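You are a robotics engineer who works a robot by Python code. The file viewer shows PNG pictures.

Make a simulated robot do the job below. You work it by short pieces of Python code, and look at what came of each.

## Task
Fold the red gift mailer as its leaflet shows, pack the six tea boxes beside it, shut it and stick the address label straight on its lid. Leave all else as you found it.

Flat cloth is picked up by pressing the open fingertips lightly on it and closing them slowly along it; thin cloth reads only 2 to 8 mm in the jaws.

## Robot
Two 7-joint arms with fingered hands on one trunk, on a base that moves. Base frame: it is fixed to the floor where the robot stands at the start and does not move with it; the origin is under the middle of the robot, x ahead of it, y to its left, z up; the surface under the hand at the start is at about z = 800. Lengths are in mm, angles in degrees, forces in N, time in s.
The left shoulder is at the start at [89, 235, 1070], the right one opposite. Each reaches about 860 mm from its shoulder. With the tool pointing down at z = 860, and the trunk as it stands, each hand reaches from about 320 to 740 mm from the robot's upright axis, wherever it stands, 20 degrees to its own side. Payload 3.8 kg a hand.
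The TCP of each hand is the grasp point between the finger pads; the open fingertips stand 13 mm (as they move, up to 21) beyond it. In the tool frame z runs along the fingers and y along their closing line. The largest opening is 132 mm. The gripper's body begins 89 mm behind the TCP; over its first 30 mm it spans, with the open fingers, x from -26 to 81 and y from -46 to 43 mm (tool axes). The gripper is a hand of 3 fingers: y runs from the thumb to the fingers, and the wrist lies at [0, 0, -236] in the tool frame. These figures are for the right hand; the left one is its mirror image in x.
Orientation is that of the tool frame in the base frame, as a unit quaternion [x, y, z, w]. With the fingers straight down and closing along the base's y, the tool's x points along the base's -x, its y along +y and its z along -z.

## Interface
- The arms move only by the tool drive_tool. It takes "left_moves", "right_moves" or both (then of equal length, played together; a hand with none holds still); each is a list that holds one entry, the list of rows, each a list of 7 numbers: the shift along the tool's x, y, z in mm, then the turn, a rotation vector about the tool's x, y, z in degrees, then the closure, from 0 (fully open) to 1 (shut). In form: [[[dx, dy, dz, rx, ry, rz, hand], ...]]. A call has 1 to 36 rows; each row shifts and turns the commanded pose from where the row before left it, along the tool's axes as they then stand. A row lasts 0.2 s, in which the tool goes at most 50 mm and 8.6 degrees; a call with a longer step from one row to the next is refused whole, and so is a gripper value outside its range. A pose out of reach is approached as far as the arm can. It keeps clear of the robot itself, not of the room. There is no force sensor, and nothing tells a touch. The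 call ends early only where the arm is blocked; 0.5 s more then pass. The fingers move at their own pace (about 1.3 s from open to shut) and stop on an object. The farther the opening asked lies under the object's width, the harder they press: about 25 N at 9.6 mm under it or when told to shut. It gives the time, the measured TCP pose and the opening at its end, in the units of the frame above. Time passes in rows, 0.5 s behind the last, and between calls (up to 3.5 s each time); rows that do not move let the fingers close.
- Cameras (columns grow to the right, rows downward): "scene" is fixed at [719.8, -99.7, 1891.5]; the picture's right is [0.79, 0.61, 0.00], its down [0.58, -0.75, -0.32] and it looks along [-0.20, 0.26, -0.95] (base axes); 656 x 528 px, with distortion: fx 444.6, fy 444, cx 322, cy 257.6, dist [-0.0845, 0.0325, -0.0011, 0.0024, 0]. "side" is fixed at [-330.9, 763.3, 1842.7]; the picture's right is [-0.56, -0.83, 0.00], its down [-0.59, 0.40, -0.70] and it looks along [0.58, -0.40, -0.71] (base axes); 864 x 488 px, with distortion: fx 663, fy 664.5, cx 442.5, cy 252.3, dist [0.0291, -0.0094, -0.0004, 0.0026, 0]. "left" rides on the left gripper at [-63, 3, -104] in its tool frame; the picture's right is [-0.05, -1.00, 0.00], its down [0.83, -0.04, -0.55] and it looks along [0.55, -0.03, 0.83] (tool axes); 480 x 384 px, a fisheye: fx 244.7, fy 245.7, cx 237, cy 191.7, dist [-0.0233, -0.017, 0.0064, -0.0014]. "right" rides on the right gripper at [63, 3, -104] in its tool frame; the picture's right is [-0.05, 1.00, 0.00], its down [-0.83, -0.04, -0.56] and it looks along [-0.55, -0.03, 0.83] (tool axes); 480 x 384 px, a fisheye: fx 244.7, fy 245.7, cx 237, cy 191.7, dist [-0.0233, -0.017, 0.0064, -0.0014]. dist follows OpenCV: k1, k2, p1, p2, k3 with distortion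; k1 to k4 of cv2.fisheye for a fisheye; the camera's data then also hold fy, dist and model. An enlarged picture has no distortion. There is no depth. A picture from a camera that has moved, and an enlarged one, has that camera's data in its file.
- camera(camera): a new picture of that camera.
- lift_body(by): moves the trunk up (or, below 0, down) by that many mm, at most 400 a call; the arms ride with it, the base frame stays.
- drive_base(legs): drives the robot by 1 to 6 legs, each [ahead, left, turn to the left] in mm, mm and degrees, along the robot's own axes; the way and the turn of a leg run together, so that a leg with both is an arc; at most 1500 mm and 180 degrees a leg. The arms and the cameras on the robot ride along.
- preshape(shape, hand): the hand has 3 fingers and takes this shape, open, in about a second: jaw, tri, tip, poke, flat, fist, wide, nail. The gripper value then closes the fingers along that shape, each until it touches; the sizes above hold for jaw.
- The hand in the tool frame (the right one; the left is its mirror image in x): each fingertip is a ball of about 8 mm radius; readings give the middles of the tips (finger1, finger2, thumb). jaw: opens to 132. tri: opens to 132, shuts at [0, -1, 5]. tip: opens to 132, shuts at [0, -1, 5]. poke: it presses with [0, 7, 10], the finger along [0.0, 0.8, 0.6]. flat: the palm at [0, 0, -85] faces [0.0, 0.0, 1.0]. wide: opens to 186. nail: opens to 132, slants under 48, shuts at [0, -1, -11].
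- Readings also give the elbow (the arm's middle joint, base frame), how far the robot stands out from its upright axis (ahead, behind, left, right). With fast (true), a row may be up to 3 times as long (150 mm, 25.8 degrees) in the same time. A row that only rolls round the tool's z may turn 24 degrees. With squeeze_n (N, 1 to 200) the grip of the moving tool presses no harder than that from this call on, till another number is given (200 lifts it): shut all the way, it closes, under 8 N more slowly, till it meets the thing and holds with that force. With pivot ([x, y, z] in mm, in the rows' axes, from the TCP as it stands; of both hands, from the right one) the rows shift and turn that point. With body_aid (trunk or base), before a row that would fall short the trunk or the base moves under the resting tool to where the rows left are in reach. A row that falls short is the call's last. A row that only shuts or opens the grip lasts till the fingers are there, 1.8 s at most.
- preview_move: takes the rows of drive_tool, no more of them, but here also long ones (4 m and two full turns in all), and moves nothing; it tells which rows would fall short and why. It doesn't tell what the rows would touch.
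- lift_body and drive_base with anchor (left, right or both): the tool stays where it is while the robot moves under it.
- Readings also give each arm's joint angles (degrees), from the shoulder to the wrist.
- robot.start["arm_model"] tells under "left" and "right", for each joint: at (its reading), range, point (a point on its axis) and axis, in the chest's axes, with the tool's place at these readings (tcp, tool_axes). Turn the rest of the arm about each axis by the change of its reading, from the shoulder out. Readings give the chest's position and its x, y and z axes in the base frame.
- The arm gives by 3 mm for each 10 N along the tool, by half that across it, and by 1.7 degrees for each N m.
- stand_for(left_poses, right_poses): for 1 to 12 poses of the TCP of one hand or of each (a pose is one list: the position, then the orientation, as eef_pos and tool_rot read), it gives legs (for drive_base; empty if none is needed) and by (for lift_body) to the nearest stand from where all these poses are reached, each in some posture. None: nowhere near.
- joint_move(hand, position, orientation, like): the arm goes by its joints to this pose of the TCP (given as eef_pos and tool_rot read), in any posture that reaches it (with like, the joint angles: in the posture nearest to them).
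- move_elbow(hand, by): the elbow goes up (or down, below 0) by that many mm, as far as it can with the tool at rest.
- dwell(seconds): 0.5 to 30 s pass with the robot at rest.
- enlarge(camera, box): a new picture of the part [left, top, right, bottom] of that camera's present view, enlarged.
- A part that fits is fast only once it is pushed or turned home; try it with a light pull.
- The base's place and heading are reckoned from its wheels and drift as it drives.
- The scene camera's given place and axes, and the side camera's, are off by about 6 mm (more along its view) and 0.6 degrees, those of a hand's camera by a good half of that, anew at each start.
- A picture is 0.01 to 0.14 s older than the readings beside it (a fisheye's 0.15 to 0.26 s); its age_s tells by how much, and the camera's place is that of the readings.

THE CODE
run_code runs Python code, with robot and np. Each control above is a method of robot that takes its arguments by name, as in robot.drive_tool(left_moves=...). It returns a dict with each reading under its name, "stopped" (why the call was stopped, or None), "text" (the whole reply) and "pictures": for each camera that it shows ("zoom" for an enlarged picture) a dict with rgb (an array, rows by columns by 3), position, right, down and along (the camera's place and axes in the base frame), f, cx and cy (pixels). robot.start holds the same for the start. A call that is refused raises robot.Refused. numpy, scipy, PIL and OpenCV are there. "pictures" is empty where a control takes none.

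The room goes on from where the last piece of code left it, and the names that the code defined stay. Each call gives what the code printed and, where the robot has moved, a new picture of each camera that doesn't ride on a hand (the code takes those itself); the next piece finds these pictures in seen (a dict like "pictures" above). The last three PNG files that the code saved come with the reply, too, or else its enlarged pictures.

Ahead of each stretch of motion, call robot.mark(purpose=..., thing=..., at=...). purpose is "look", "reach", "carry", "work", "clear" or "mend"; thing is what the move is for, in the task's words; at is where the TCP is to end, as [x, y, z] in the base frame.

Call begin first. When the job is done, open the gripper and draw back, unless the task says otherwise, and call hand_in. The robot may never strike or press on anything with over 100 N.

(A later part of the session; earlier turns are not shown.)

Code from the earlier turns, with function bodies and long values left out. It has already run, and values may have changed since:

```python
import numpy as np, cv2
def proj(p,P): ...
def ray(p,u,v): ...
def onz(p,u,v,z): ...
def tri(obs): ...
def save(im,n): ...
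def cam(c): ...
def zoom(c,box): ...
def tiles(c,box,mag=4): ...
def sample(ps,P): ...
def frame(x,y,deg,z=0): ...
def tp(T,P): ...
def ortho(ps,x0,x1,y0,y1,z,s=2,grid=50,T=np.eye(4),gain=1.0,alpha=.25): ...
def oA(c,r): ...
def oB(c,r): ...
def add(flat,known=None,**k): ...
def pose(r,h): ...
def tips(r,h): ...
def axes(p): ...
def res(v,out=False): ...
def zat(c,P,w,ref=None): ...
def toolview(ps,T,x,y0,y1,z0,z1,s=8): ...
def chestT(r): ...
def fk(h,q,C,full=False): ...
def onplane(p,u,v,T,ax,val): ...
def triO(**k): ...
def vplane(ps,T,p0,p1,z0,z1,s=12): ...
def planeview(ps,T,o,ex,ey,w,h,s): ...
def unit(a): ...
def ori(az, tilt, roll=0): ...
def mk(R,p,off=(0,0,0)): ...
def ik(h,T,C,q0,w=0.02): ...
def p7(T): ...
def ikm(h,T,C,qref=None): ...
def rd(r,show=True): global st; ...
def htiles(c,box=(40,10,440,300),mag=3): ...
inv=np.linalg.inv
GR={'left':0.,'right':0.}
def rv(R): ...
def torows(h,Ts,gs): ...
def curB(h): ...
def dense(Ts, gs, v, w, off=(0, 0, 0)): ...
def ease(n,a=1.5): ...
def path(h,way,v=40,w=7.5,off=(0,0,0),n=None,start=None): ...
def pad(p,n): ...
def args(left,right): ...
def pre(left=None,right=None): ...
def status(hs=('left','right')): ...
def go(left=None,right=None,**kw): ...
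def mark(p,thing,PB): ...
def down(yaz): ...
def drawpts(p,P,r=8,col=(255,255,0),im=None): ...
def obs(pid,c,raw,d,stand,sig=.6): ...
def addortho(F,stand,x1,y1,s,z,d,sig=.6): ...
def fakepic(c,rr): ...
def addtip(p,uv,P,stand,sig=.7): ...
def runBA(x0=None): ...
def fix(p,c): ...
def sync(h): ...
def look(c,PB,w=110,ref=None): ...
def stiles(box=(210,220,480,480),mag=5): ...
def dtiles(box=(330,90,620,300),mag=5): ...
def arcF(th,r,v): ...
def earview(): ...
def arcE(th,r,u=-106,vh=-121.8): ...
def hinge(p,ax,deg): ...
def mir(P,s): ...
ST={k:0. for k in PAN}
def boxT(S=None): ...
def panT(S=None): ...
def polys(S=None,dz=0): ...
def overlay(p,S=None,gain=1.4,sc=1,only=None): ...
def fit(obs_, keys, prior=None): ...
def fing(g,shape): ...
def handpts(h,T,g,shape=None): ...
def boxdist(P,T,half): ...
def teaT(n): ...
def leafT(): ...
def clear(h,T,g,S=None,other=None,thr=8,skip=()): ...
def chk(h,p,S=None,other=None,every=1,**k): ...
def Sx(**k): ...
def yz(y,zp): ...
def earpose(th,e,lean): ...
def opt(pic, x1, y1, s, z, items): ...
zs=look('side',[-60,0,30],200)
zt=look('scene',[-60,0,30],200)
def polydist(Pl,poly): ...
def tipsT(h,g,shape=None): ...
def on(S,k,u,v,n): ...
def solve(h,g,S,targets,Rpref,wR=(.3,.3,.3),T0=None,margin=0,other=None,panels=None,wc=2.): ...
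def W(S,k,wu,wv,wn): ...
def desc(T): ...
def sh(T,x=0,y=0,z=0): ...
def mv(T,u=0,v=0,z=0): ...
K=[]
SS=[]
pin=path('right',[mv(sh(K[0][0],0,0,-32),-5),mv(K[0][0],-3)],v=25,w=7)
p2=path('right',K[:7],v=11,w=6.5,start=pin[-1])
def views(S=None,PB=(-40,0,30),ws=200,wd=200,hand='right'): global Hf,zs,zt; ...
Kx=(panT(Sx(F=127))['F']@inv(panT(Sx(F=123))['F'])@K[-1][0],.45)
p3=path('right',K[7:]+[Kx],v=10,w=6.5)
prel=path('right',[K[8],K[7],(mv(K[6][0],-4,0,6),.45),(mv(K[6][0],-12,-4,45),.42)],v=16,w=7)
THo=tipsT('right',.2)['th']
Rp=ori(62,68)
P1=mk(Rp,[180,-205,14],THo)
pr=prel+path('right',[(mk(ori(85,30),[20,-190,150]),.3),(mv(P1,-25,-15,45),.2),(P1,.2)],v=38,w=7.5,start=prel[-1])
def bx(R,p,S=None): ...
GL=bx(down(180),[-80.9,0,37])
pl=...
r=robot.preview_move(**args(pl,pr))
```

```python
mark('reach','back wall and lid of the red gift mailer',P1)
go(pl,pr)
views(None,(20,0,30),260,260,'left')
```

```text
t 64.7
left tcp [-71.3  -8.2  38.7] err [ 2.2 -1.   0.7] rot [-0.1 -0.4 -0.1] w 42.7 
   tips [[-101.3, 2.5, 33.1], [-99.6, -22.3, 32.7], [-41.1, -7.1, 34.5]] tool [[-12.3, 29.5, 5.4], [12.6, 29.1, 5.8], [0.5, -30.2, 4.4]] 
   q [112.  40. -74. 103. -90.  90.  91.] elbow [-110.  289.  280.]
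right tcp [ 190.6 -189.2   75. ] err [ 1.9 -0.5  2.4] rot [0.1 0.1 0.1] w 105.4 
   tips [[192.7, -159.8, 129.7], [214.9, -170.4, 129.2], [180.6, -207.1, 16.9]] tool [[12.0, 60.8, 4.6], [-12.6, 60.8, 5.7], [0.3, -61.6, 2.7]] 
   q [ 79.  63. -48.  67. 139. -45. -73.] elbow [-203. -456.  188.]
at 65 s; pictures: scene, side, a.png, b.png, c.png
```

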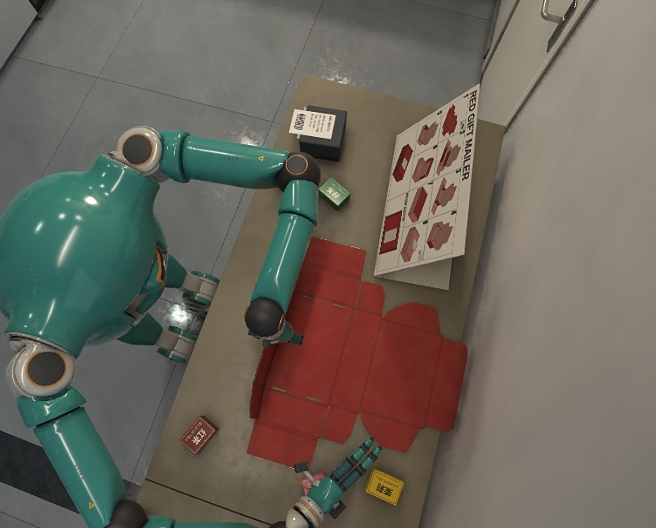

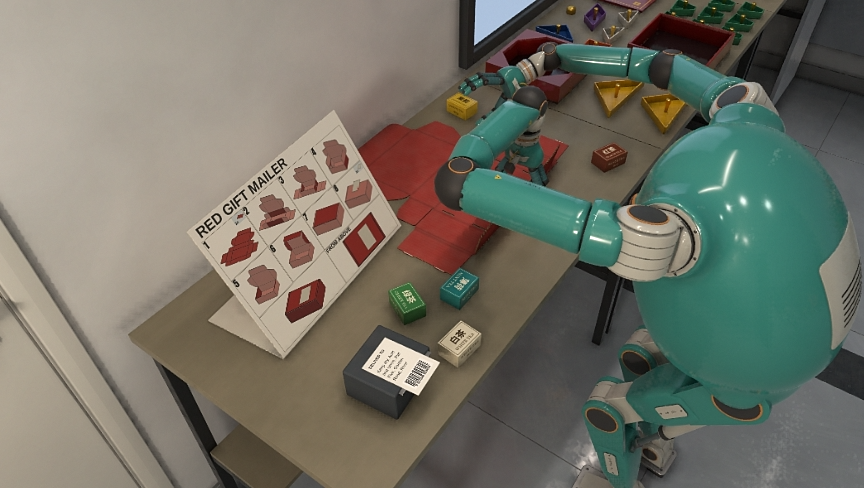

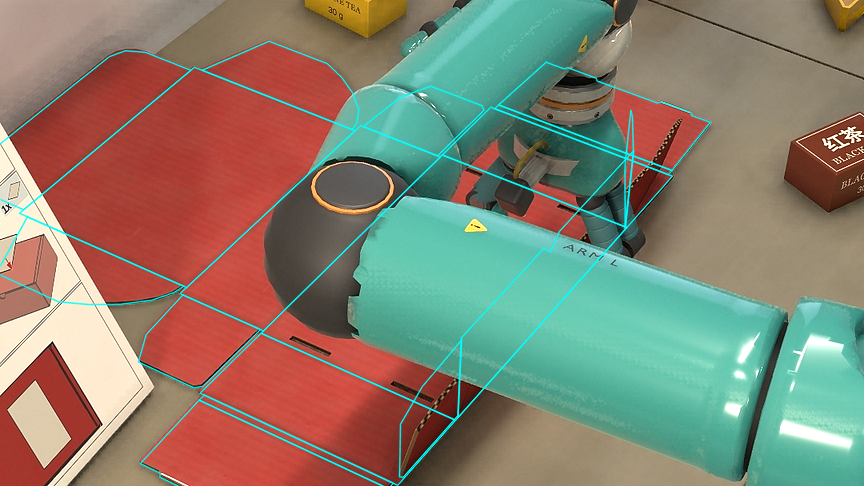

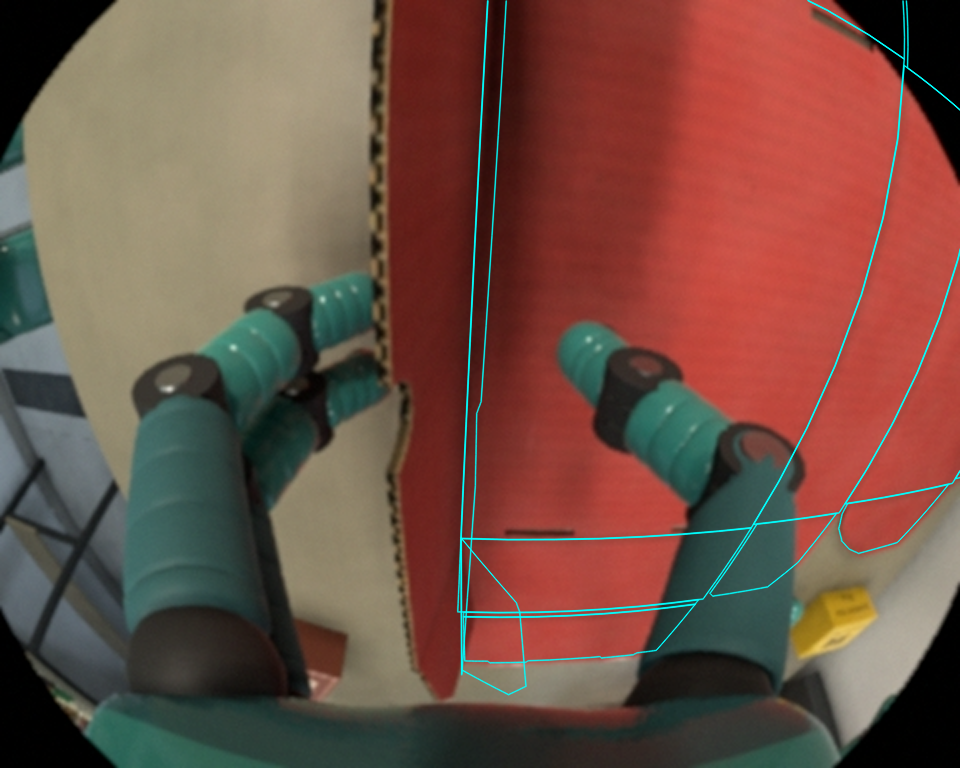

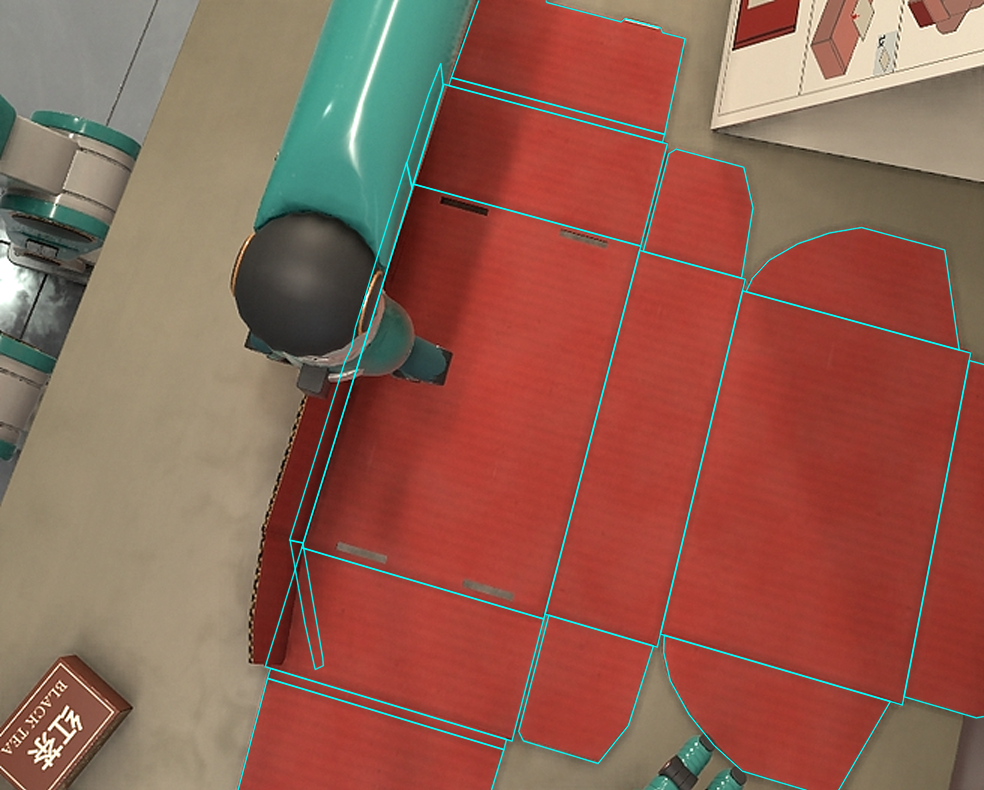

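```python
ST.update(F=78,eFR=8)
fit([(zt,'eFR',(-133.6,-195),(251/1.5,662/1.5)),(zt,'F',(-151.7,-120.2),(268/1.5,522/1.5)),(zs,'eFR',(-133.6,-195),(681,120)),(zs,'eFL',(-133.6,195),(402,476)),(Hf,'F',(-151.7,11),(389/2,383/2))],['F','eFR'])
sync('left')
def wallgrip(S,v=0,h=34): # left hand astride the front wall, tips h above the crease
    Tk=panT(S)['F'];return mk(yz(-Tk[:3,2],Tk[:3,0]),tp(Tk,[-79.8-h,v,-1.1]),[0,-.5,5])
GL=wallgrip(ST);print(desc(GL))
pl=path('left',[(GL,.8)],v=12,w=6)+[(GL,1.)]
chk('left',pl,thr=4)
mark('reach','front wall of the red gift mailer',GL)
go(pl,None,squeeze_n=25)
```

```text
{'F': 76.0, 'eFR': 9.2} res [ -0.7   1.5  -5.2   5.7  -0.3  -0.6  11.8 -29.9  -2.2   2. ]
tcp [-83.  -8.  38.] tilt 14 toward 3 yaz -177
4 {'F:f1tip': -0.1, 'F:f1d': 0.4, 'F:f1m': 1.6, 'F:f2tip': -0.1, 'F:f2d': 0.4, 'F:f2m': 1.6, 'F:thtip': -1.1, 'F:thd': -0.6, 'F:thm': 0.6}
t 67.3
left tcp [-83.9  -8.3  37.2] err [-0.6 -0.6 -1.3] rot [ 0.3  0.4 -0.2] w 0.4 
   tips [[-90.2, 3.9, 31.5], [-88.2, -20.8, 30.7], [-74.0, -7.9, 35.3]] tool [[-12.5, 6.9, 4.3], [12.3, 6.3, 5.1], [0.1, -9.2, 4.2]] 
   q [ 115.   40.  -78.  116. -102.   89.  105.] elbow [-112.  285.  289.]
right tcp [ 190.6 -189.1   74.9] err [ 1.9 -0.4  2.3] rot [0.1 0.1 0.1] w 105.4 
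   tips [[192.8, -159.7, 129.6], [215.0, -170.3, 129.1], [180.6, -207.0, 16.8]] tool [[12.0, 60.8, 4.6], [-12.6, 60.8, 5.7], [0.3, -61.6, 2.7]] 
   q [ 79.  63. -48.  67. 139. -45. -73.] elbow [-201. -453.  186.]
at 67 s; pictures: scene, side
```

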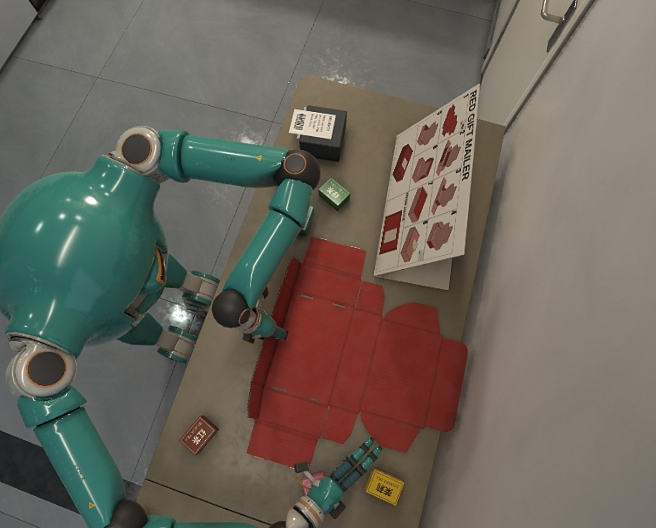

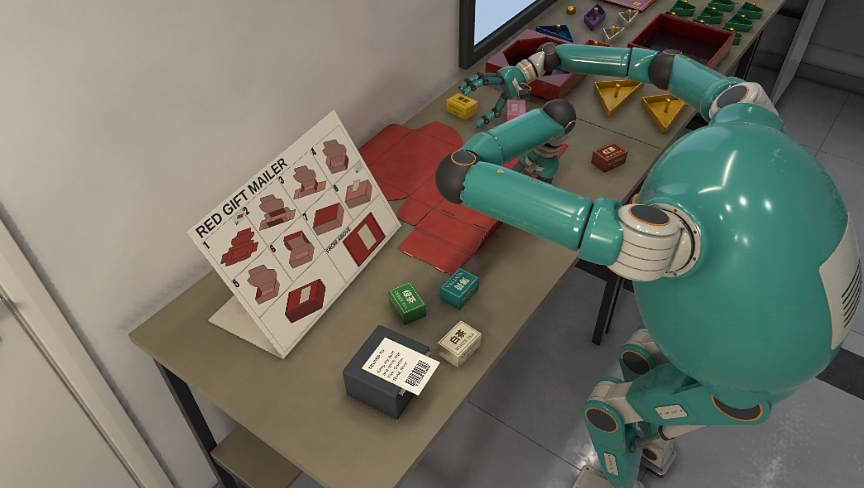

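```python
S1=Sx(u=-14,v=-5,yaw=-.5,F=80)
G1=mv(wallgrip(S1),0,0,120)
pl=path('left',[mv(GL,-3,0,30),G1],v=22,w=5)
mark('work','red gift mailer',G1)
go(pl,None)
S=Sx(u=-17,v=-5,yaw=-.5,F=66,z=99,ry=15.5)
views(S,(120,0,50),300,300,'right')
```

```text
t 69.1
left tcp [-101.5   -4.9  157.7] err [ 0.6 -0.7 -1.4] rot [ 0.2  0.2 -0.1] w 0.4 
   tips [[-106.5, 6.5, 152.3], [-107.0, -17.2, 151.6], [-93.4, -5.0, 156.3]] tool [[-11.4, 5.9, 4.5], [12.3, 6.3, 5.1], [0.0, -7.8, 2.8]] 
   q [124.  43. -67. 114. -84.  97.  98.] elbow [-117.  292.  349.]
right tcp [ 190.5 -189.    74.9] err [ 1.8 -0.4  2.3] rot [0.1 0.1 0.1] w 105.4 
   tips [[192.7, -159.6, 129.6], [214.9, -170.3, 129.1], [180.5, -206.9, 16.8]] tool [[12.0, 60.8, 4.6], [-12.6, 60.8, 5.7], [0.3, -61.6, 2.7]] 
   q [ 79.  63. -48.  67. 139. -45. -73.] elbow [-201. -453.  186.]
at 69 s; pictures: scene, side, a.png, b.png, c.png
```

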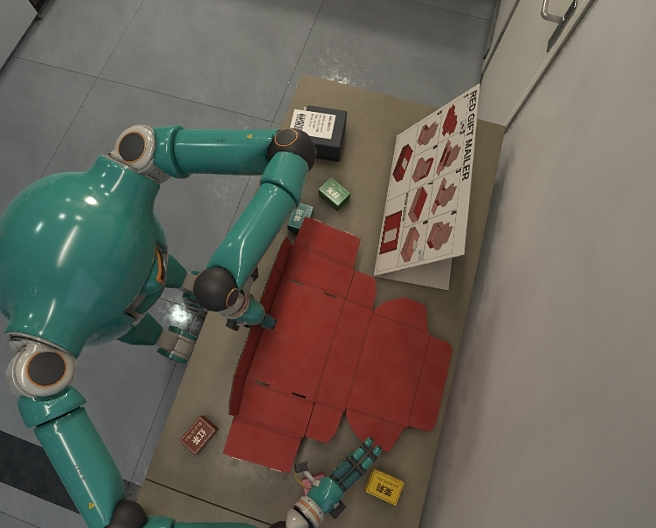

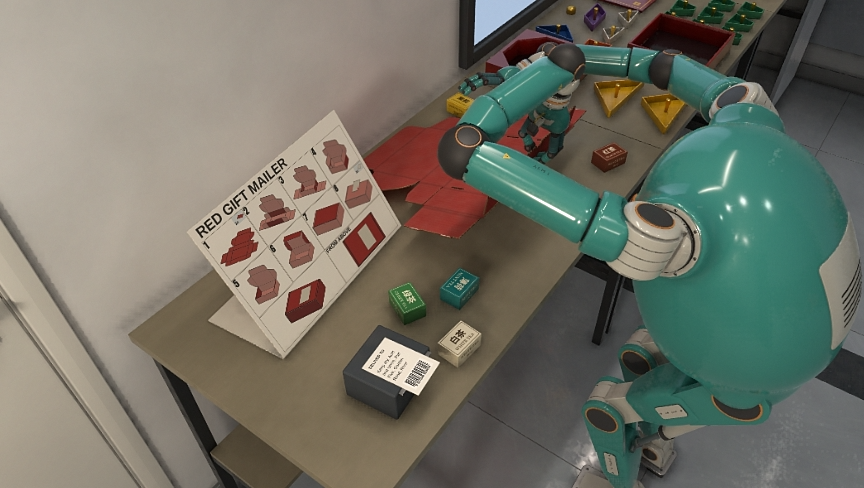

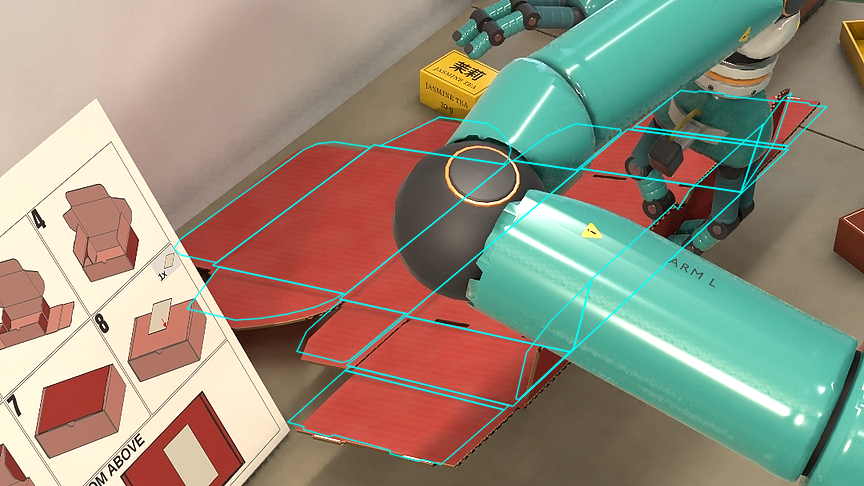

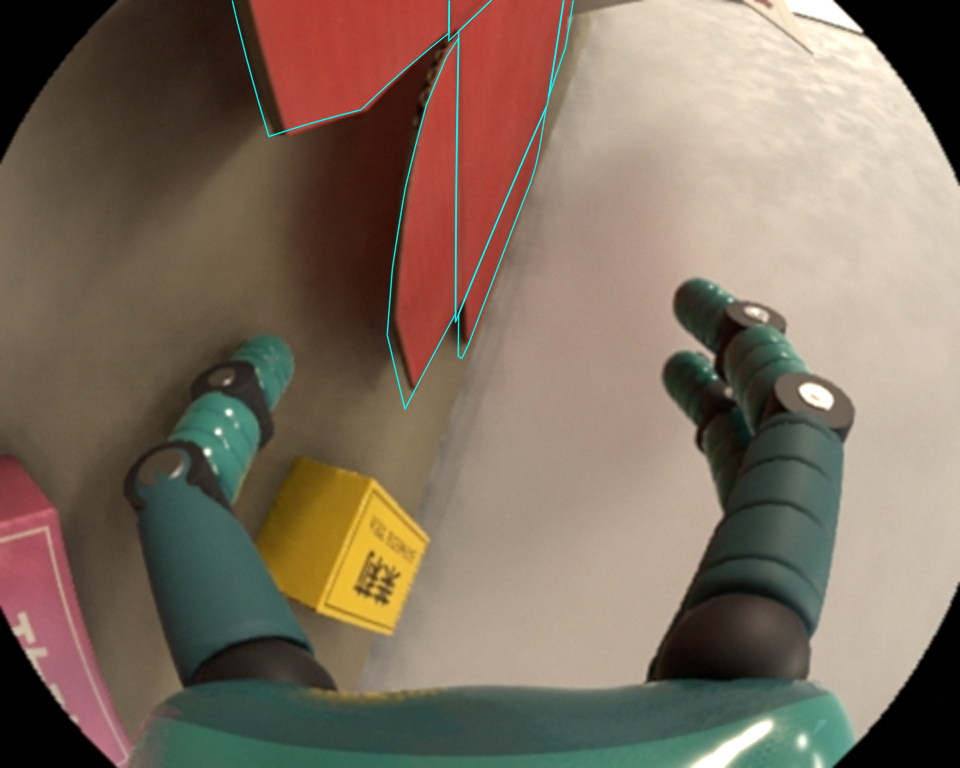

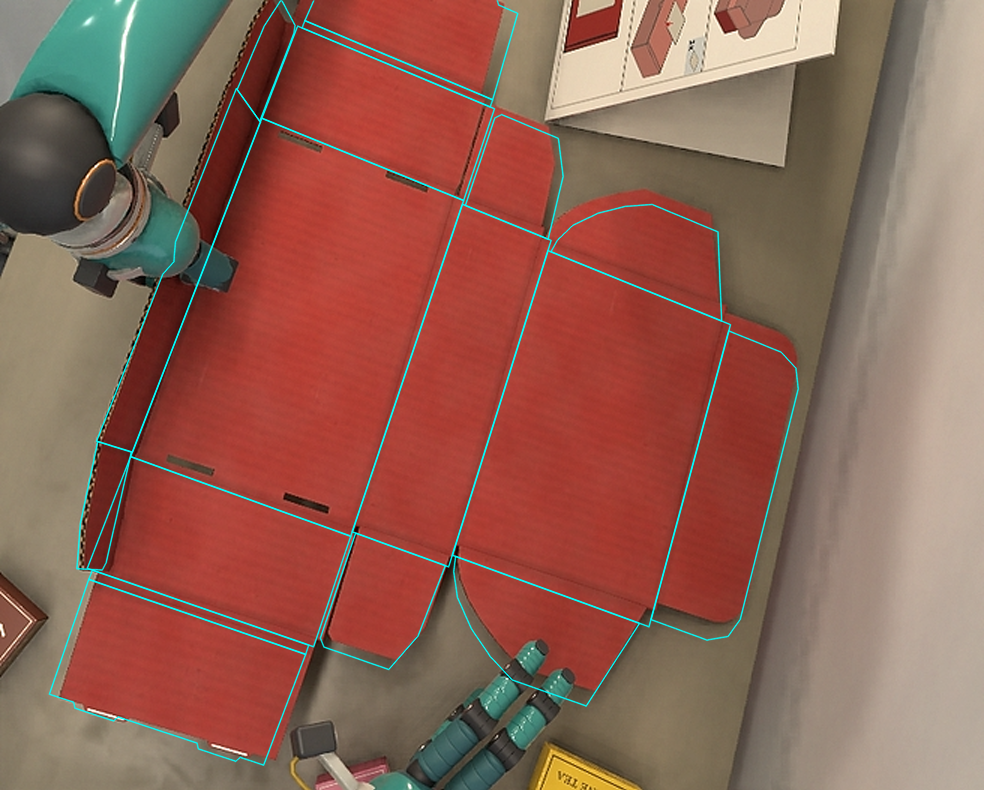

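```python
ST.update(S);ST['yaw']=1.3
k=1/1.5
fit([(zt,'dR',(277,-175.5),(585*k,688*k)),(zt,'dL',(277,175.5),(711*k,213*k)),(zt,'dL',(220,175.5),(645*k,189*k)),(zt,'floor',(42,-117),(306*k,503*k)),(zt,'floor',(-42,-117),(190*k,465*k)),(zt,'floor',(42,117),(407*k,179*k)),(zt,'floor',(-42,117),(300*k,140*k)),
(Hf,'dR',(277,-175.5),(414/2,385/2)),(Hf,'dR',(220,-175.5),(397/2,318/2)),(Hf,'eBR',(134,-195),(290/2,134/2)),(zs,'IL',(-73.3,274.3),(456,465)),(zs,'IL',(73.3,274.3),(298,431))],['u','v','yaw','z','ry','rx','B'])
print(polys()['dR'].round())
sync('right')
P2=mk(ori(66,74),[188,-138,10],THo)
pr=path('right',[mk(ori(64,72),[183,-185,10.5],THo),P2],v=18,off=THo)
chk('right',pr,thr=8)
S2=Sx(u=-14,v=-5,yaw=.5,z=1,rx=0,ry=0,B=9,F=77)
print(clear('right',P2,.2,S2))
print(robot.preview_move(**args(None,pr))['text'][:200])
```

```text
{'u': -19.4, 'v': -3.3, 'yaw': 1.5, 'z': 100.2, 'ry': 17.0, 'rx': 0.4, 'B': 1.6} res [ 6.4  1.4 -0.9  0.7 -1.2 -0.1 -0.5  0.8 -0.8  1.1 -0.8  1.9 -0.9  1.1 -1.   0.9 -0.6 -1.9  0.3 -1.9 -1.4 -0.  -1.2 -0.6]
[[ 132. -112.   56.]
 [ 134. -121.   55.]
 [ 142. -136.   53.]
 [ 158. -152.   49.]
 [ 177. -164.   44.]
 [ 196. -173.   38.]
 [ 251. -172.   23.]
 [ 271. -108.   18.]]
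0 {'table:thtip': 6.0, 'table:thd': 7.0}
1 {'table:thtip': 3.5, 'table:thd': 4.4, 'table:thm': 6.7}
2 {'table:thtip': 3.3, 'table:thd': 4.0, 'table:thm': 6.0}
3 {'table:thtip': 3.2, 'table:thd': 3.9, 'table:thm': 5.8}
4 {'table:thtip': 3.2, 'table:thd': 3.9, 'table:thm': 5.8}
{'table:thtip': 3.2, 'table:thd': 3.9, 'table:thm': 5.8, 'dR:thtip': -0.2, 'dR:thd': -5.2, 'dR:thm': -8.5}
every row is in reach
right fingertips at the last pose, as now bent (base frame): [[828.0, -51.0, 929.0], [852.0, -53.0, 929.0], [837.0, -87.0, 811.0]]
at 69 s; pictures: scene, side
```

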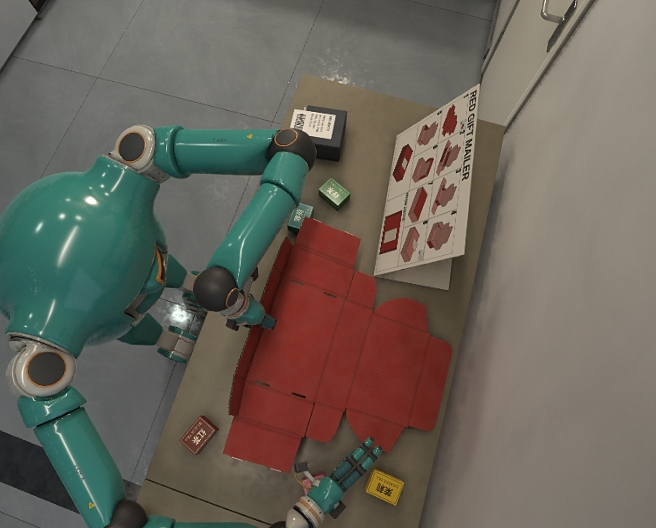

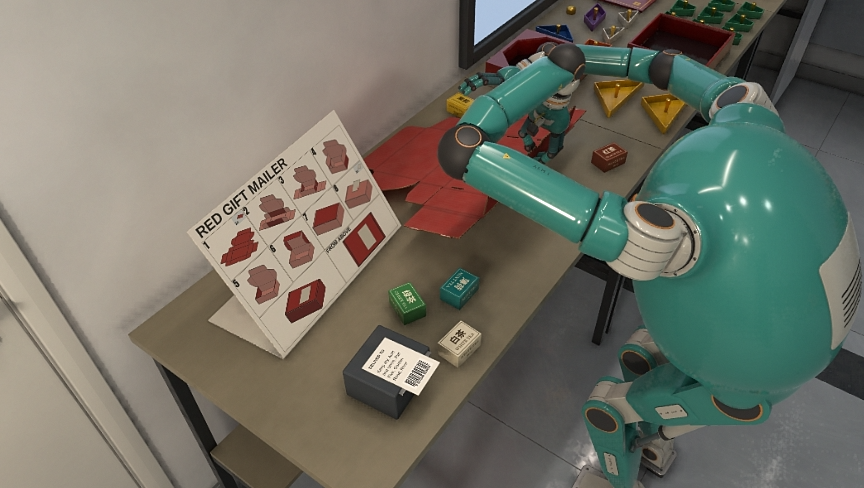

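```python
mark('reach','back wall and lid of the red gift mailer',P2)
go(None,pr)
S2=Sx(u=-14,v=-5,yaw=.5,z=1,rx=0,ry=0,B=9,F=76)
S3=dict(S2);S3['B']=128
for tl_ in (25,30,34):
  for uu in (-5,-15):
    z=np.array([np.sin(np.radians(tl_)),-.03,-np.cos(np.radians(tl_))]);Rp=yz([-.12,-1,0],z)
    HL=solve('left',.15,S2,[('f1',on(S2,'floor',uu-16,-58,7.5),W(S2,'floor',.3,.3,3)),('th',on(S2,'floor',uu+10,68,7.5),W(S2,'floor',.3,.3,3))],Rp,wR=(.1,1,.3),panels=[])
    print(tl_,uu,desc(HL),clear('left',HL,.15,S3,thr=15,skip=('table','floor','other')))
```

```text
t 70.4
left tcp [-101.5   -4.9  157.2] err [ 0.6 -0.7 -1.9] rot [ 0.1  0.1 -0.1] w 0.4 
   tips [[-106.5, 6.5, 151.8], [-107.0, -17.2, 151.1], [-93.4, -5.0, 155.8]] tool [[-11.4, 5.9, 4.5], [12.3, 6.3, 5.1], [0.0, -7.8, 2.8]] 
   q [124.  43. -67. 114. -84.  97.  98.] elbow [-117.  292.  349.]
right tcp [ 190.4 -124.8   69. ] err [-2.6  1.9 -1.2] rot [-0.   0.   0.1] w 105.4 
   tips [[188.0, -100.6, 126.2], [210.9, -109.6, 125.9], [184.2, -137.9, 9.1]] tool [[12.0, 60.8, 4.6], [-12.6, 60.8, 5.7], [0.3, -61.6, 2.7]] 
   q [ 78.  54. -45.  64. 139. -45. -78.] elbow [-187. -419.  155.]
25 -5 tcp [-19.  -0.  16.] tilt 25 toward -12 yaz -97 {'F:cam': 4.3, 'lid:palm': 2.3, 'lid:wrist': -22.2, 'lid:box': -0.5, 'tuck:wrist': -43.7}
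25 -15 tcp [-29.  -0.  16.] tilt 25 toward -12 yaz -97 {'F:cam': 10.7, 'lid:palm': 10.2, 'lid:wrist': -14.4, 'lid:box': -8.4, 'tuck:wrist': -34.7, 'tuck:box': 6.4}
30 -5 tcp [-19.  -0.  16.] tilt 30 toward -12 yaz -97 {'F:cam': 2.4, 'lid:palm': 12.1, 'lid:wrist': -8.4, 'lid:box': -12.8, 'tuck:wrist': -23.3, 'tuck:box': 5.2}
30 -15 tcp [-29.  -0.  16.] tilt 30 toward -12 yaz -97 {'F:cam': 11.5, 'lid:wrist': -0.6, 'lid:box': -13.5, 'tuck:wrist': -14.3, 'tuck:box': -1.0}
34 -5 tcp [-20.   0.  16.] tilt 34 toward -12 yaz -97 {'F:cam': 4.5, 'lid:wrist': 2.8, 'lid:box': -11.2, 'tuck:wrist': -6.8, 'tuck:box': 1.3}
34 -15 tcp [-30.  -0.  16.] tilt 34 toward -12 yaz -97 {'F:f1p': 10.9, 'F:palm': 14.9, 'F:cam': 14.4, 'lid:wrist': 10.7, 'lid:box': -3.3, 'tuck:wrist': 2.0, 'tuck:box': 0.5}
at 70 s; pictures: scene, side
```

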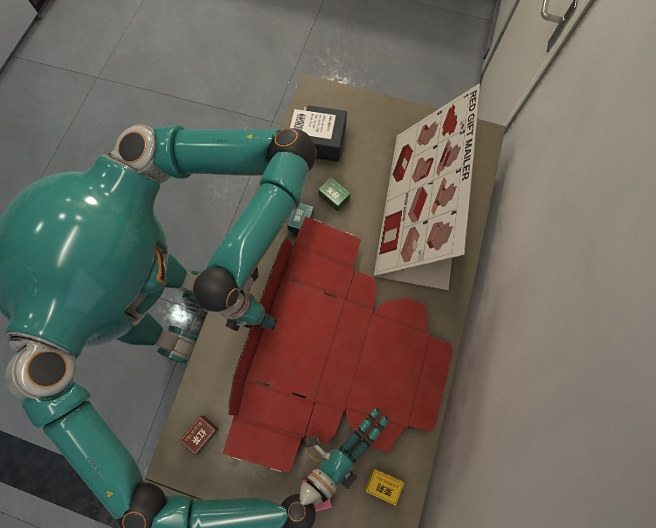

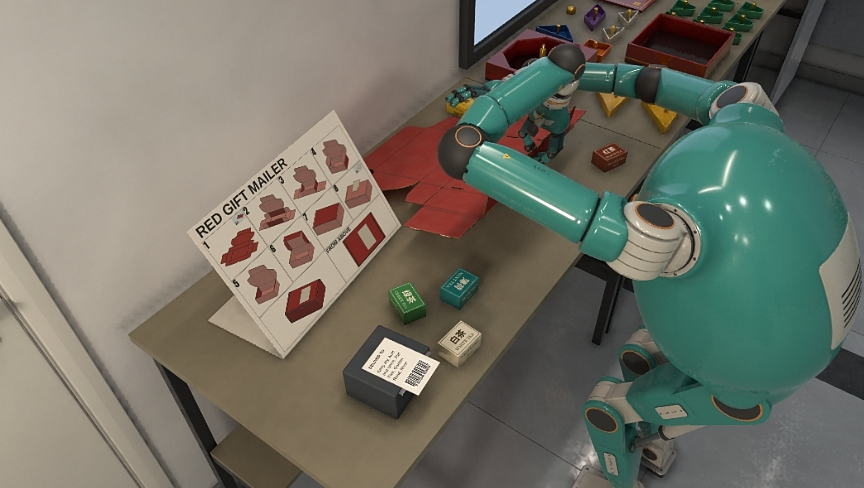

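```python
tl_,uu=33,-15
z=np.array([np.sin(np.radians(tl_)),-.03,-np.cos(np.radians(tl_))]);Rp=yz([-.12,-1,0],z)
HL=solve('left',.15,S2,[('f1',on(S2,'floor',uu-16,-58,7.5),W(S2,'floor',.3,.3,3)),('th',on(S2,'floor',uu+10,68,7.5),W(S2,'floor',.3,.3,3))],Rp,wR=(.1,1,.3),panels=[])
G2=mv(wallgrip(S2),0,0,1.5)
pl=path('left',[G2],v=25,w=5)
pl+=[(G2,.75),(G2,.62)]
pl+=path('left',[(sh(G2,0,0,-58),.55),(mk(yz([-.7,-.7,0],[.35,0,-1]),[-55,0,108]),.3),(mv(HL,0,0,55),.15),(mv(HL,0,0,24),.15)],v=28,w=7.5,start=pl[-1])
S2t=dict(S2);S2t.update(z=8,ry=-5,B=0)
chk('left',pl[9:],S2t,thr=6)
print(robot.preview_move(**args(pl+[(HL,.15)],None))['text'][:200])
mark('work','red gift mailer',HL)
```

```text
every row is in reach
left fingertips at the last pose, as now bent (base frame): [[581.0, -33.0, 807.0], [601.0, -28.0, 819.0], [588.0, -17.0, 814.0]]
at 70 s; pictures: scene, side
```

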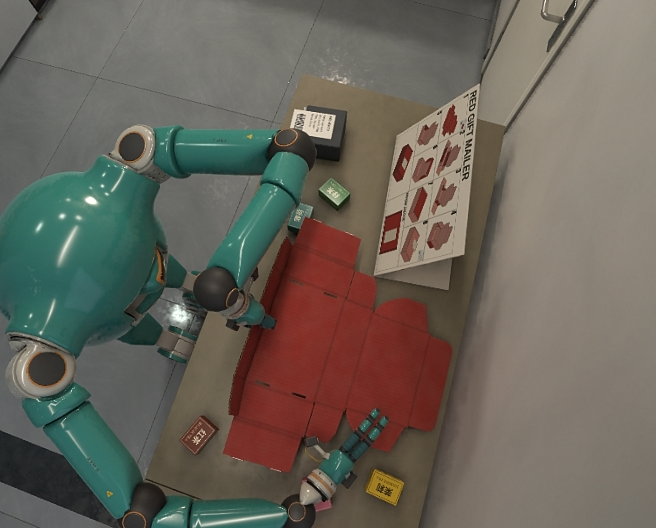

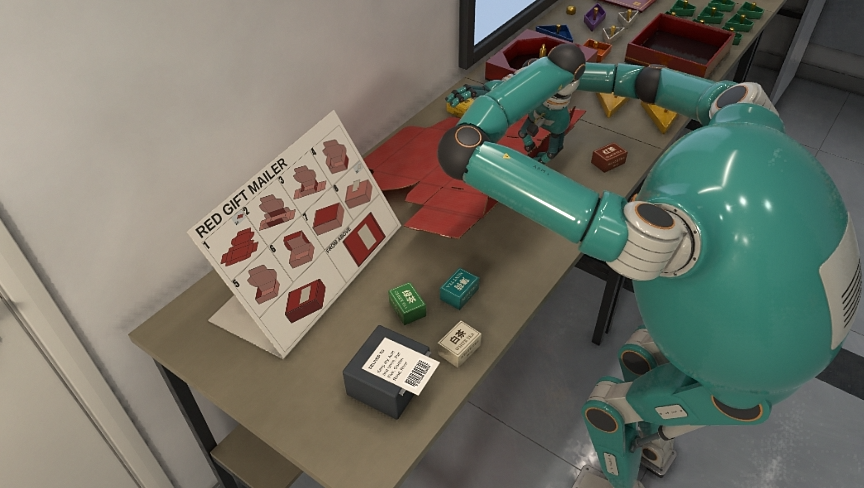

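```python
go(pl,None)
ST.update(S2t)
views(None,(120,0,50),300,300,'right')
```

```text
t 77.4
left tcp [-29.6   1.3  37.8] err [ 0.1  1.4 -2.2] rot [0.  0.2 0.1] w 109.7 
   tips [[-43.9, -61.8, 30.2], [-24.9, -62.7, 42.9], [-19.7, 65.6, 30.4]] tool [[-11.4, 63.9, 5.6], [11.5, 63.2, 5.1], [-0.6, -65.3, 4.5]] 
   q [  88.   36.  -56.  123. -139.  104.  173.] elbow [-141.  310.  150.]
right tcp [ 190.9 -124.7   68.5] err [-2.1  2.  -1.7] rot [-0.   0.   0.1] w 105.9 
   tips [[188.6, -100.5, 125.7], [211.5, -109.5, 125.4], [184.8, -137.8, 8.6]] tool [[12.0, 60.8, 4.6], [-12.6, 60.8, 5.7], [0.3, -61.6, 2.7]] 
   q [ 78.  54. -45.  64. 139. -45. -78.] elbow [-187. -419.  161.]
at 77 s; pictures: scene, side, a.png, b.png, c.png
```

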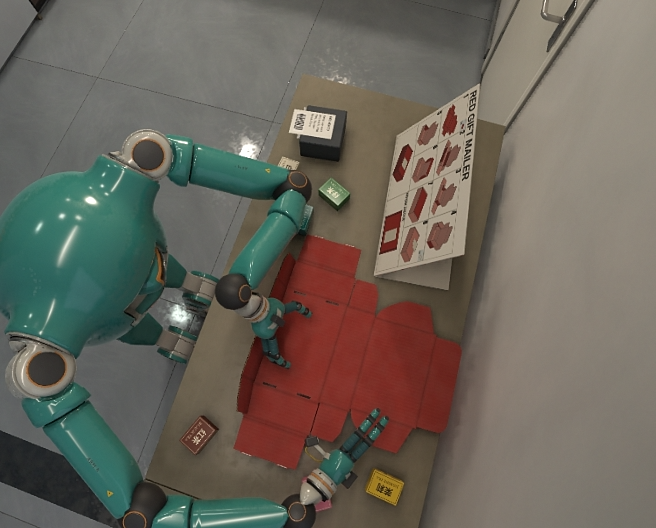

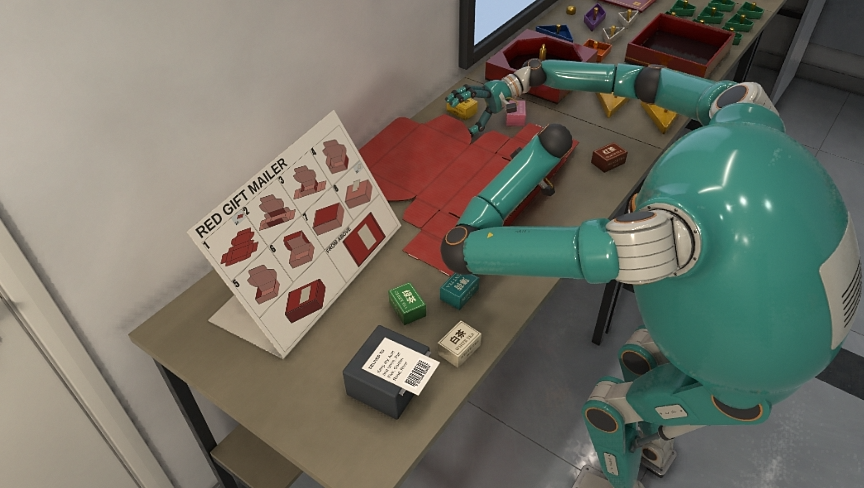

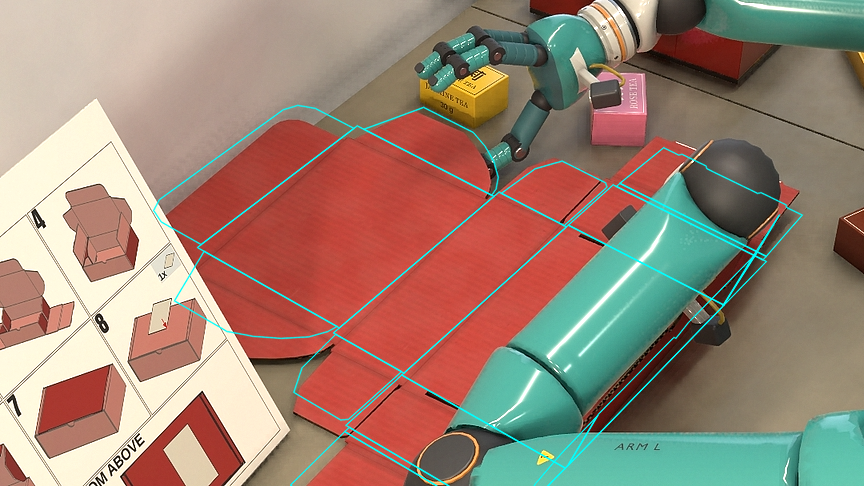

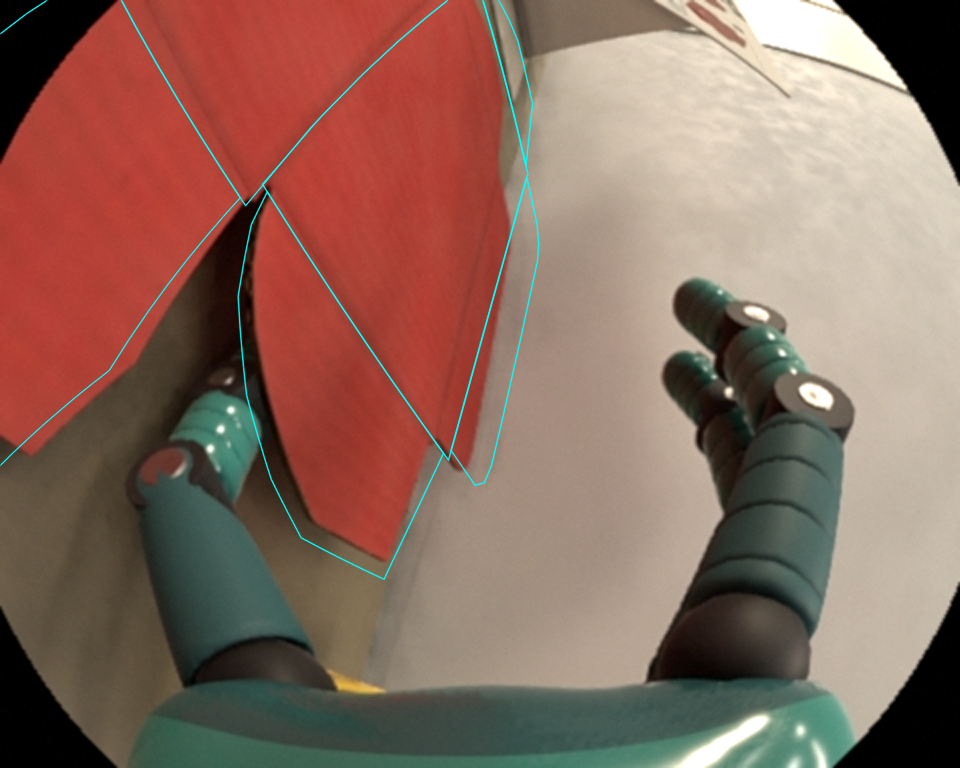

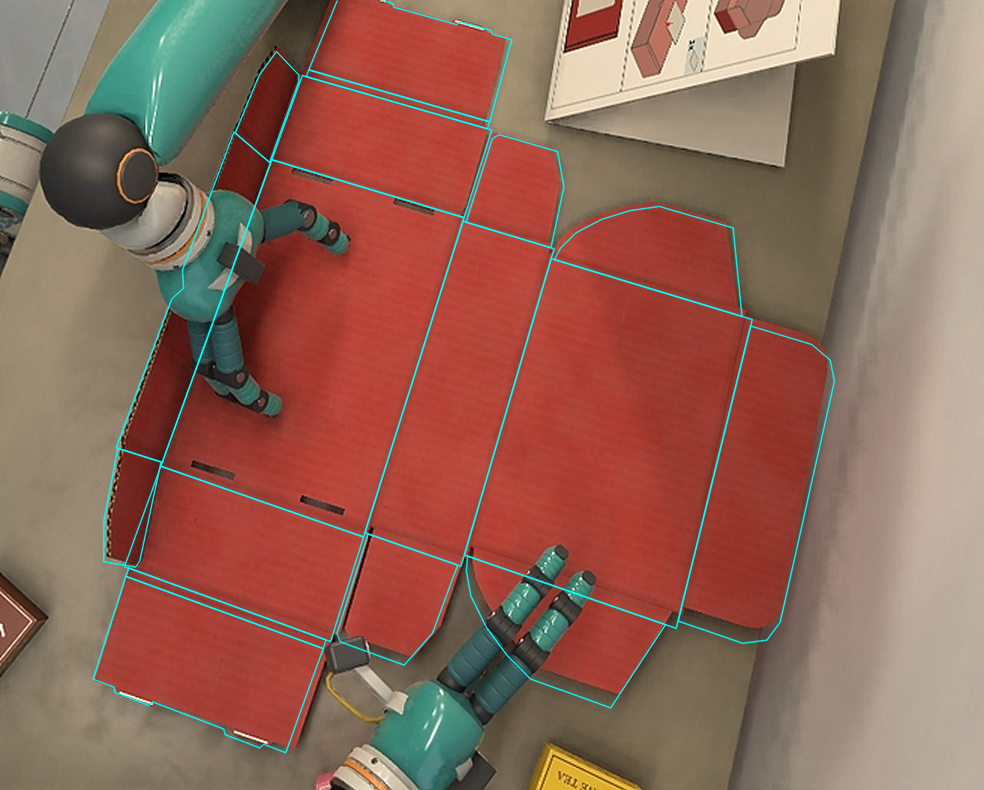

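```python
S2=Sx(u=-14,v=-4,yaw=1.3,z=1,rx=0,ry=0,B=12,F=76,lid=0);ST.update(S2)
z=np.array([np.sin(np.radians(33)),-.05,-np.cos(np.radians(33))]);Rp=yz([-.28,-1,0],z)
HL=solve('left',.15,S2,[('f1',on(S2,'floor',-32,-56,7.5),W(S2,'floor',.3,.3,3)),('th',on(S2,'floor',6,66,7.5),W(S2,'floor',.1,.3,3))],Rp,wR=(.1,1,.6),panels=[])
print(desc(HL),clear('left',HL,.15,Sx(B=126),thr=12,skip=('table','floor','other')))
def sb(th): return min(th,.28*th+9.4)
def backS(th,uc,vc): s=sb(th);return Sx(B=th,lid=s*max(0,uc-152.5)/(uc-79.8)/.93,dR=s*max(0,abs(vc)-112.2)/(uc-79.8)/.6)
plan=[(20,197,-136,79,68,.14),(32,197,-138,85,73,.06),(47,197,-140,90,79,0),(63,197,-141,93,85,0),(78,197,-141,93,90,0),(92,194,-139,91,94,0),(104,182,-127,82,97,.05),(114,168,-112,70,99,.15),(121,160,-104,61,100,.22),(126,157,-102,55,100,.25)]
K=[];SS=[]
for th,uc,vc,tl_,az,g in plan:
    S=backS(th,uc,vc);k='dR' if vc<-112.2 else 'lid'
    T0=solve('right',g,S,[('th',on(S,k,uc,vc,-10.2),W(S,k,1,1,.15))],ori(az,tl_),wR=(3,3,3),margin=0,panels=['dR','lid','B'])
    K.append((T0,g));SS.append(S);print(th,round(S['lid']),round(S['dR']),desc(T0),tp(inv(panT(S)[k])@T0,tipsT('right',g)['th']).round())
# dense check
for i in range(len(K)-1):
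    pp=path('right',[K[i+1]],v=6,w=2,start=K[i]);n=len(pp)
    Sl=[{k:SS[i][k]+(SS[i+1][k]-SS[i][k])*x for k in ST} for x in ease(n)[0]]
    res={}
    for (T,g),S in zip(pp,Sl):
        for k,x in clear('right',T,g,S,(HL,.15),thr=8,skip=('thtip','thd')).items(): res[k]=min(x,res.get(k,99))
    print(i,res)
pr=path('right',K,v=20,w=6)
pl=path('left',[mv(HL,0,0,3)],v=12,w=4);pl+=path('left',[mv(HL,0,0,-6.5)],v=4,start=pl[-1])
print(robot.preview_move(**args(pl,[(curB('right'),.2)]*len(pl)+pr))['text'][:300],len(pl),len(pr))
```

```text
tcp [-20.   0.  16.] tilt 33 toward -21 yaz -106 {'F:cam': -0.2, 'lid:wrist': 3.8, 'lid:box': -9.2, 'tuck:wrist': -6.9, 'tuck:box': 4.7}
20 6 5 tcp [ 187. -130.   96.] tilt 79 toward 68 yaz 68 [ 197. -136.  -19.]
32 7 7 tcp [ 175. -139.  126.] tilt 85 toward 73 yaz 73 [ 197. -138.  -19.]
47 9 9 tcp [ 153. -147.  159.] tilt 90 toward 79 yaz -82 [ 197. -140.  -17.]
63 11 11 tcp [ 119. -152.  181.] tilt 93 toward 85 yaz -95 [ 197. -141.  -11.]
78 13 13 tcp [  87. -153.  191.] tilt 93 toward 90 yaz -90 [ 197. -141.  -10.]
92 14 14 tcp [  59. -149.  189.] tilt 91 toward 94 yaz -86 [ 194. -139.  -10.]
104 12 9 tcp [  44. -126.  173.] tilt 82 toward 97 yaz 97 [ 182. -127.  -10.]
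114 8 0 tcp [ 37. -97. 148.] tilt 70 toward 99 yaz 99 [ 168. -112.  -10.]
121 4 0 tcp [ 30. -82. 130.] tilt 61 toward 100 yaz 100 [ 160. -104.  -10.]
126 3 0 tcp [ 25. -76. 120.] tilt 55 toward 100 yaz 100 [ 157. -102.  -10.]
0 {'dR:thm': -0.1}
1 {'dR:thm': -0.2}
2 {'dR:thm': -0.1}
3 {'dR:thm': 0.3}
4 {'dR:thm': 3.3}
5 {'dR:thm': 6.0}
6 {'dR:thm': 4.1}
7 {'dR:thm': 4.3}
8 {'dR:thm': 6.4}
every row is in reach
left fingertips at the last pose, as now bent (base frame): [[592.0, -86.0, 803.0], [612.0, -85.0, 816.0], [596.0, 43.0, 804.0]]
right fingertips at the last pose, as now bent (base frame): [[634.0, -52.0, 968.0], [655.0, -40.0, 968.0], [679.0, -109.0, 868.0]] 8 18
at 77 s; pictures: scene, side
```

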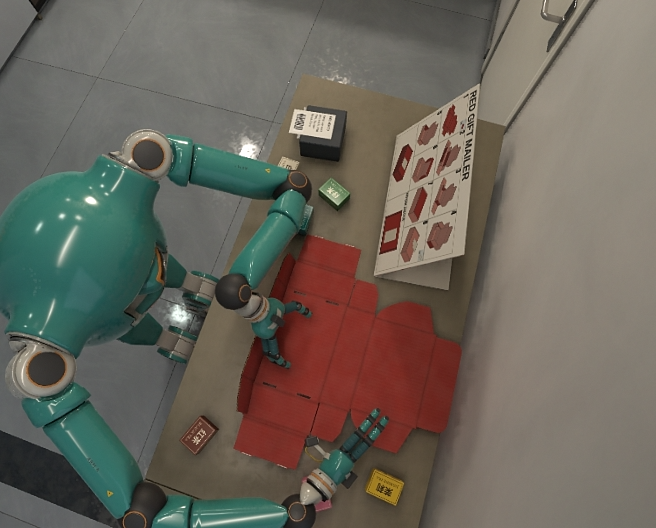

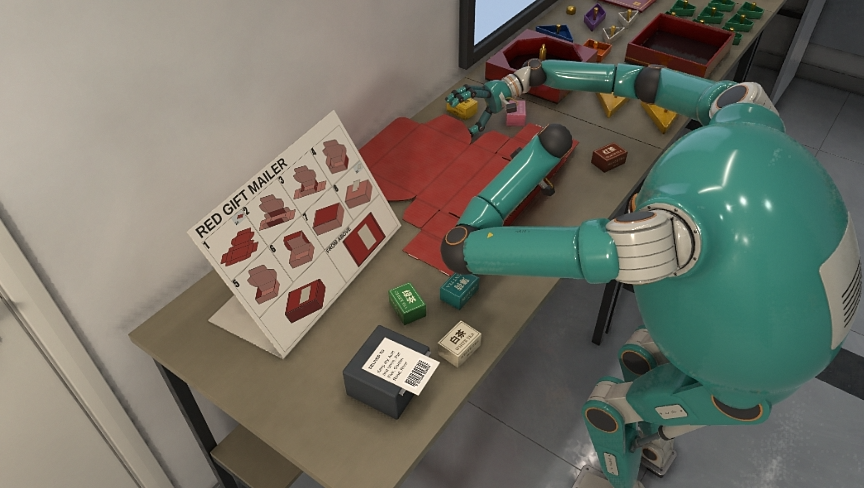

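```python
HL=mv(HL,-11,0,0)
print(clear('left',HL,.15,Sx(B=126),thr=14,skip=('table','floor','other')),clear('left',mv(HL,0,0,-3),.15,Sx(F=72),thr=10,skip=('table','floor','other')))
pl=path('left',[mv(HL,0,0,4)],v=10,w=4);pl+=path('left',[mv(HL,0,0,-5.5)],v=4,start=pl[-1])
pr=[(curB('right'),.2)]*(len(pl)-1)+path('right',K[:5],v=22,w=6)
mark('work','back wall and lid of the red gift mailer',K[-1][0])
go(pl,pr)
views(SS[4],(60,0,110),260,260,'right')
```

```text
{'F:f1m': 13.2, 'F:f1p': 8.6, 'F:cam': 10.5, 'lid:wrist': 12.7, 'lid:box': -0.3, 'tuck:wrist': 2.4, 'tuck:box': 4.4} {'F:cam': 5.6}
t 81.4
left tcp [-32.    2.2  17.3] err [-0.6  1.7  6.9] rot [ 0.1 -0.6  0.2] w 112.7 
   tips [[-56.1, -57.8, 9.3], [-37.6, -61.8, 22.2], [-12.1, 64.6, 10.8]] tool [[-11.4, 63.9, 5.6], [11.5, 63.2, 5.1], [-0.5, -65.7, 3.9]] 
   q [  84.   40.  -57.  124. -140.   96.  164.] elbow [-154.  337.  137.]
right tcp [  83.8 -154.5  190.7] err [-3.3 -1.3 -0.1] rot [-0.5 -0.3  0.1] w 132.0 
   tips [[71.5, -152.2, 264.6], [95.3, -152.9, 265.0], [83.2, -147.1, 117.7]] tool [[11.8, 73.8, 5.5], [-12.0, 74.1, 4.8], [1.0, -73.2, 4.2]] 
   q [ 69.  52. -17.  67. 144. -78. -78.] elbow [-208. -429.  128.]
at 81 s; pictures: scene, side, a.png, b.png, c.png
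```

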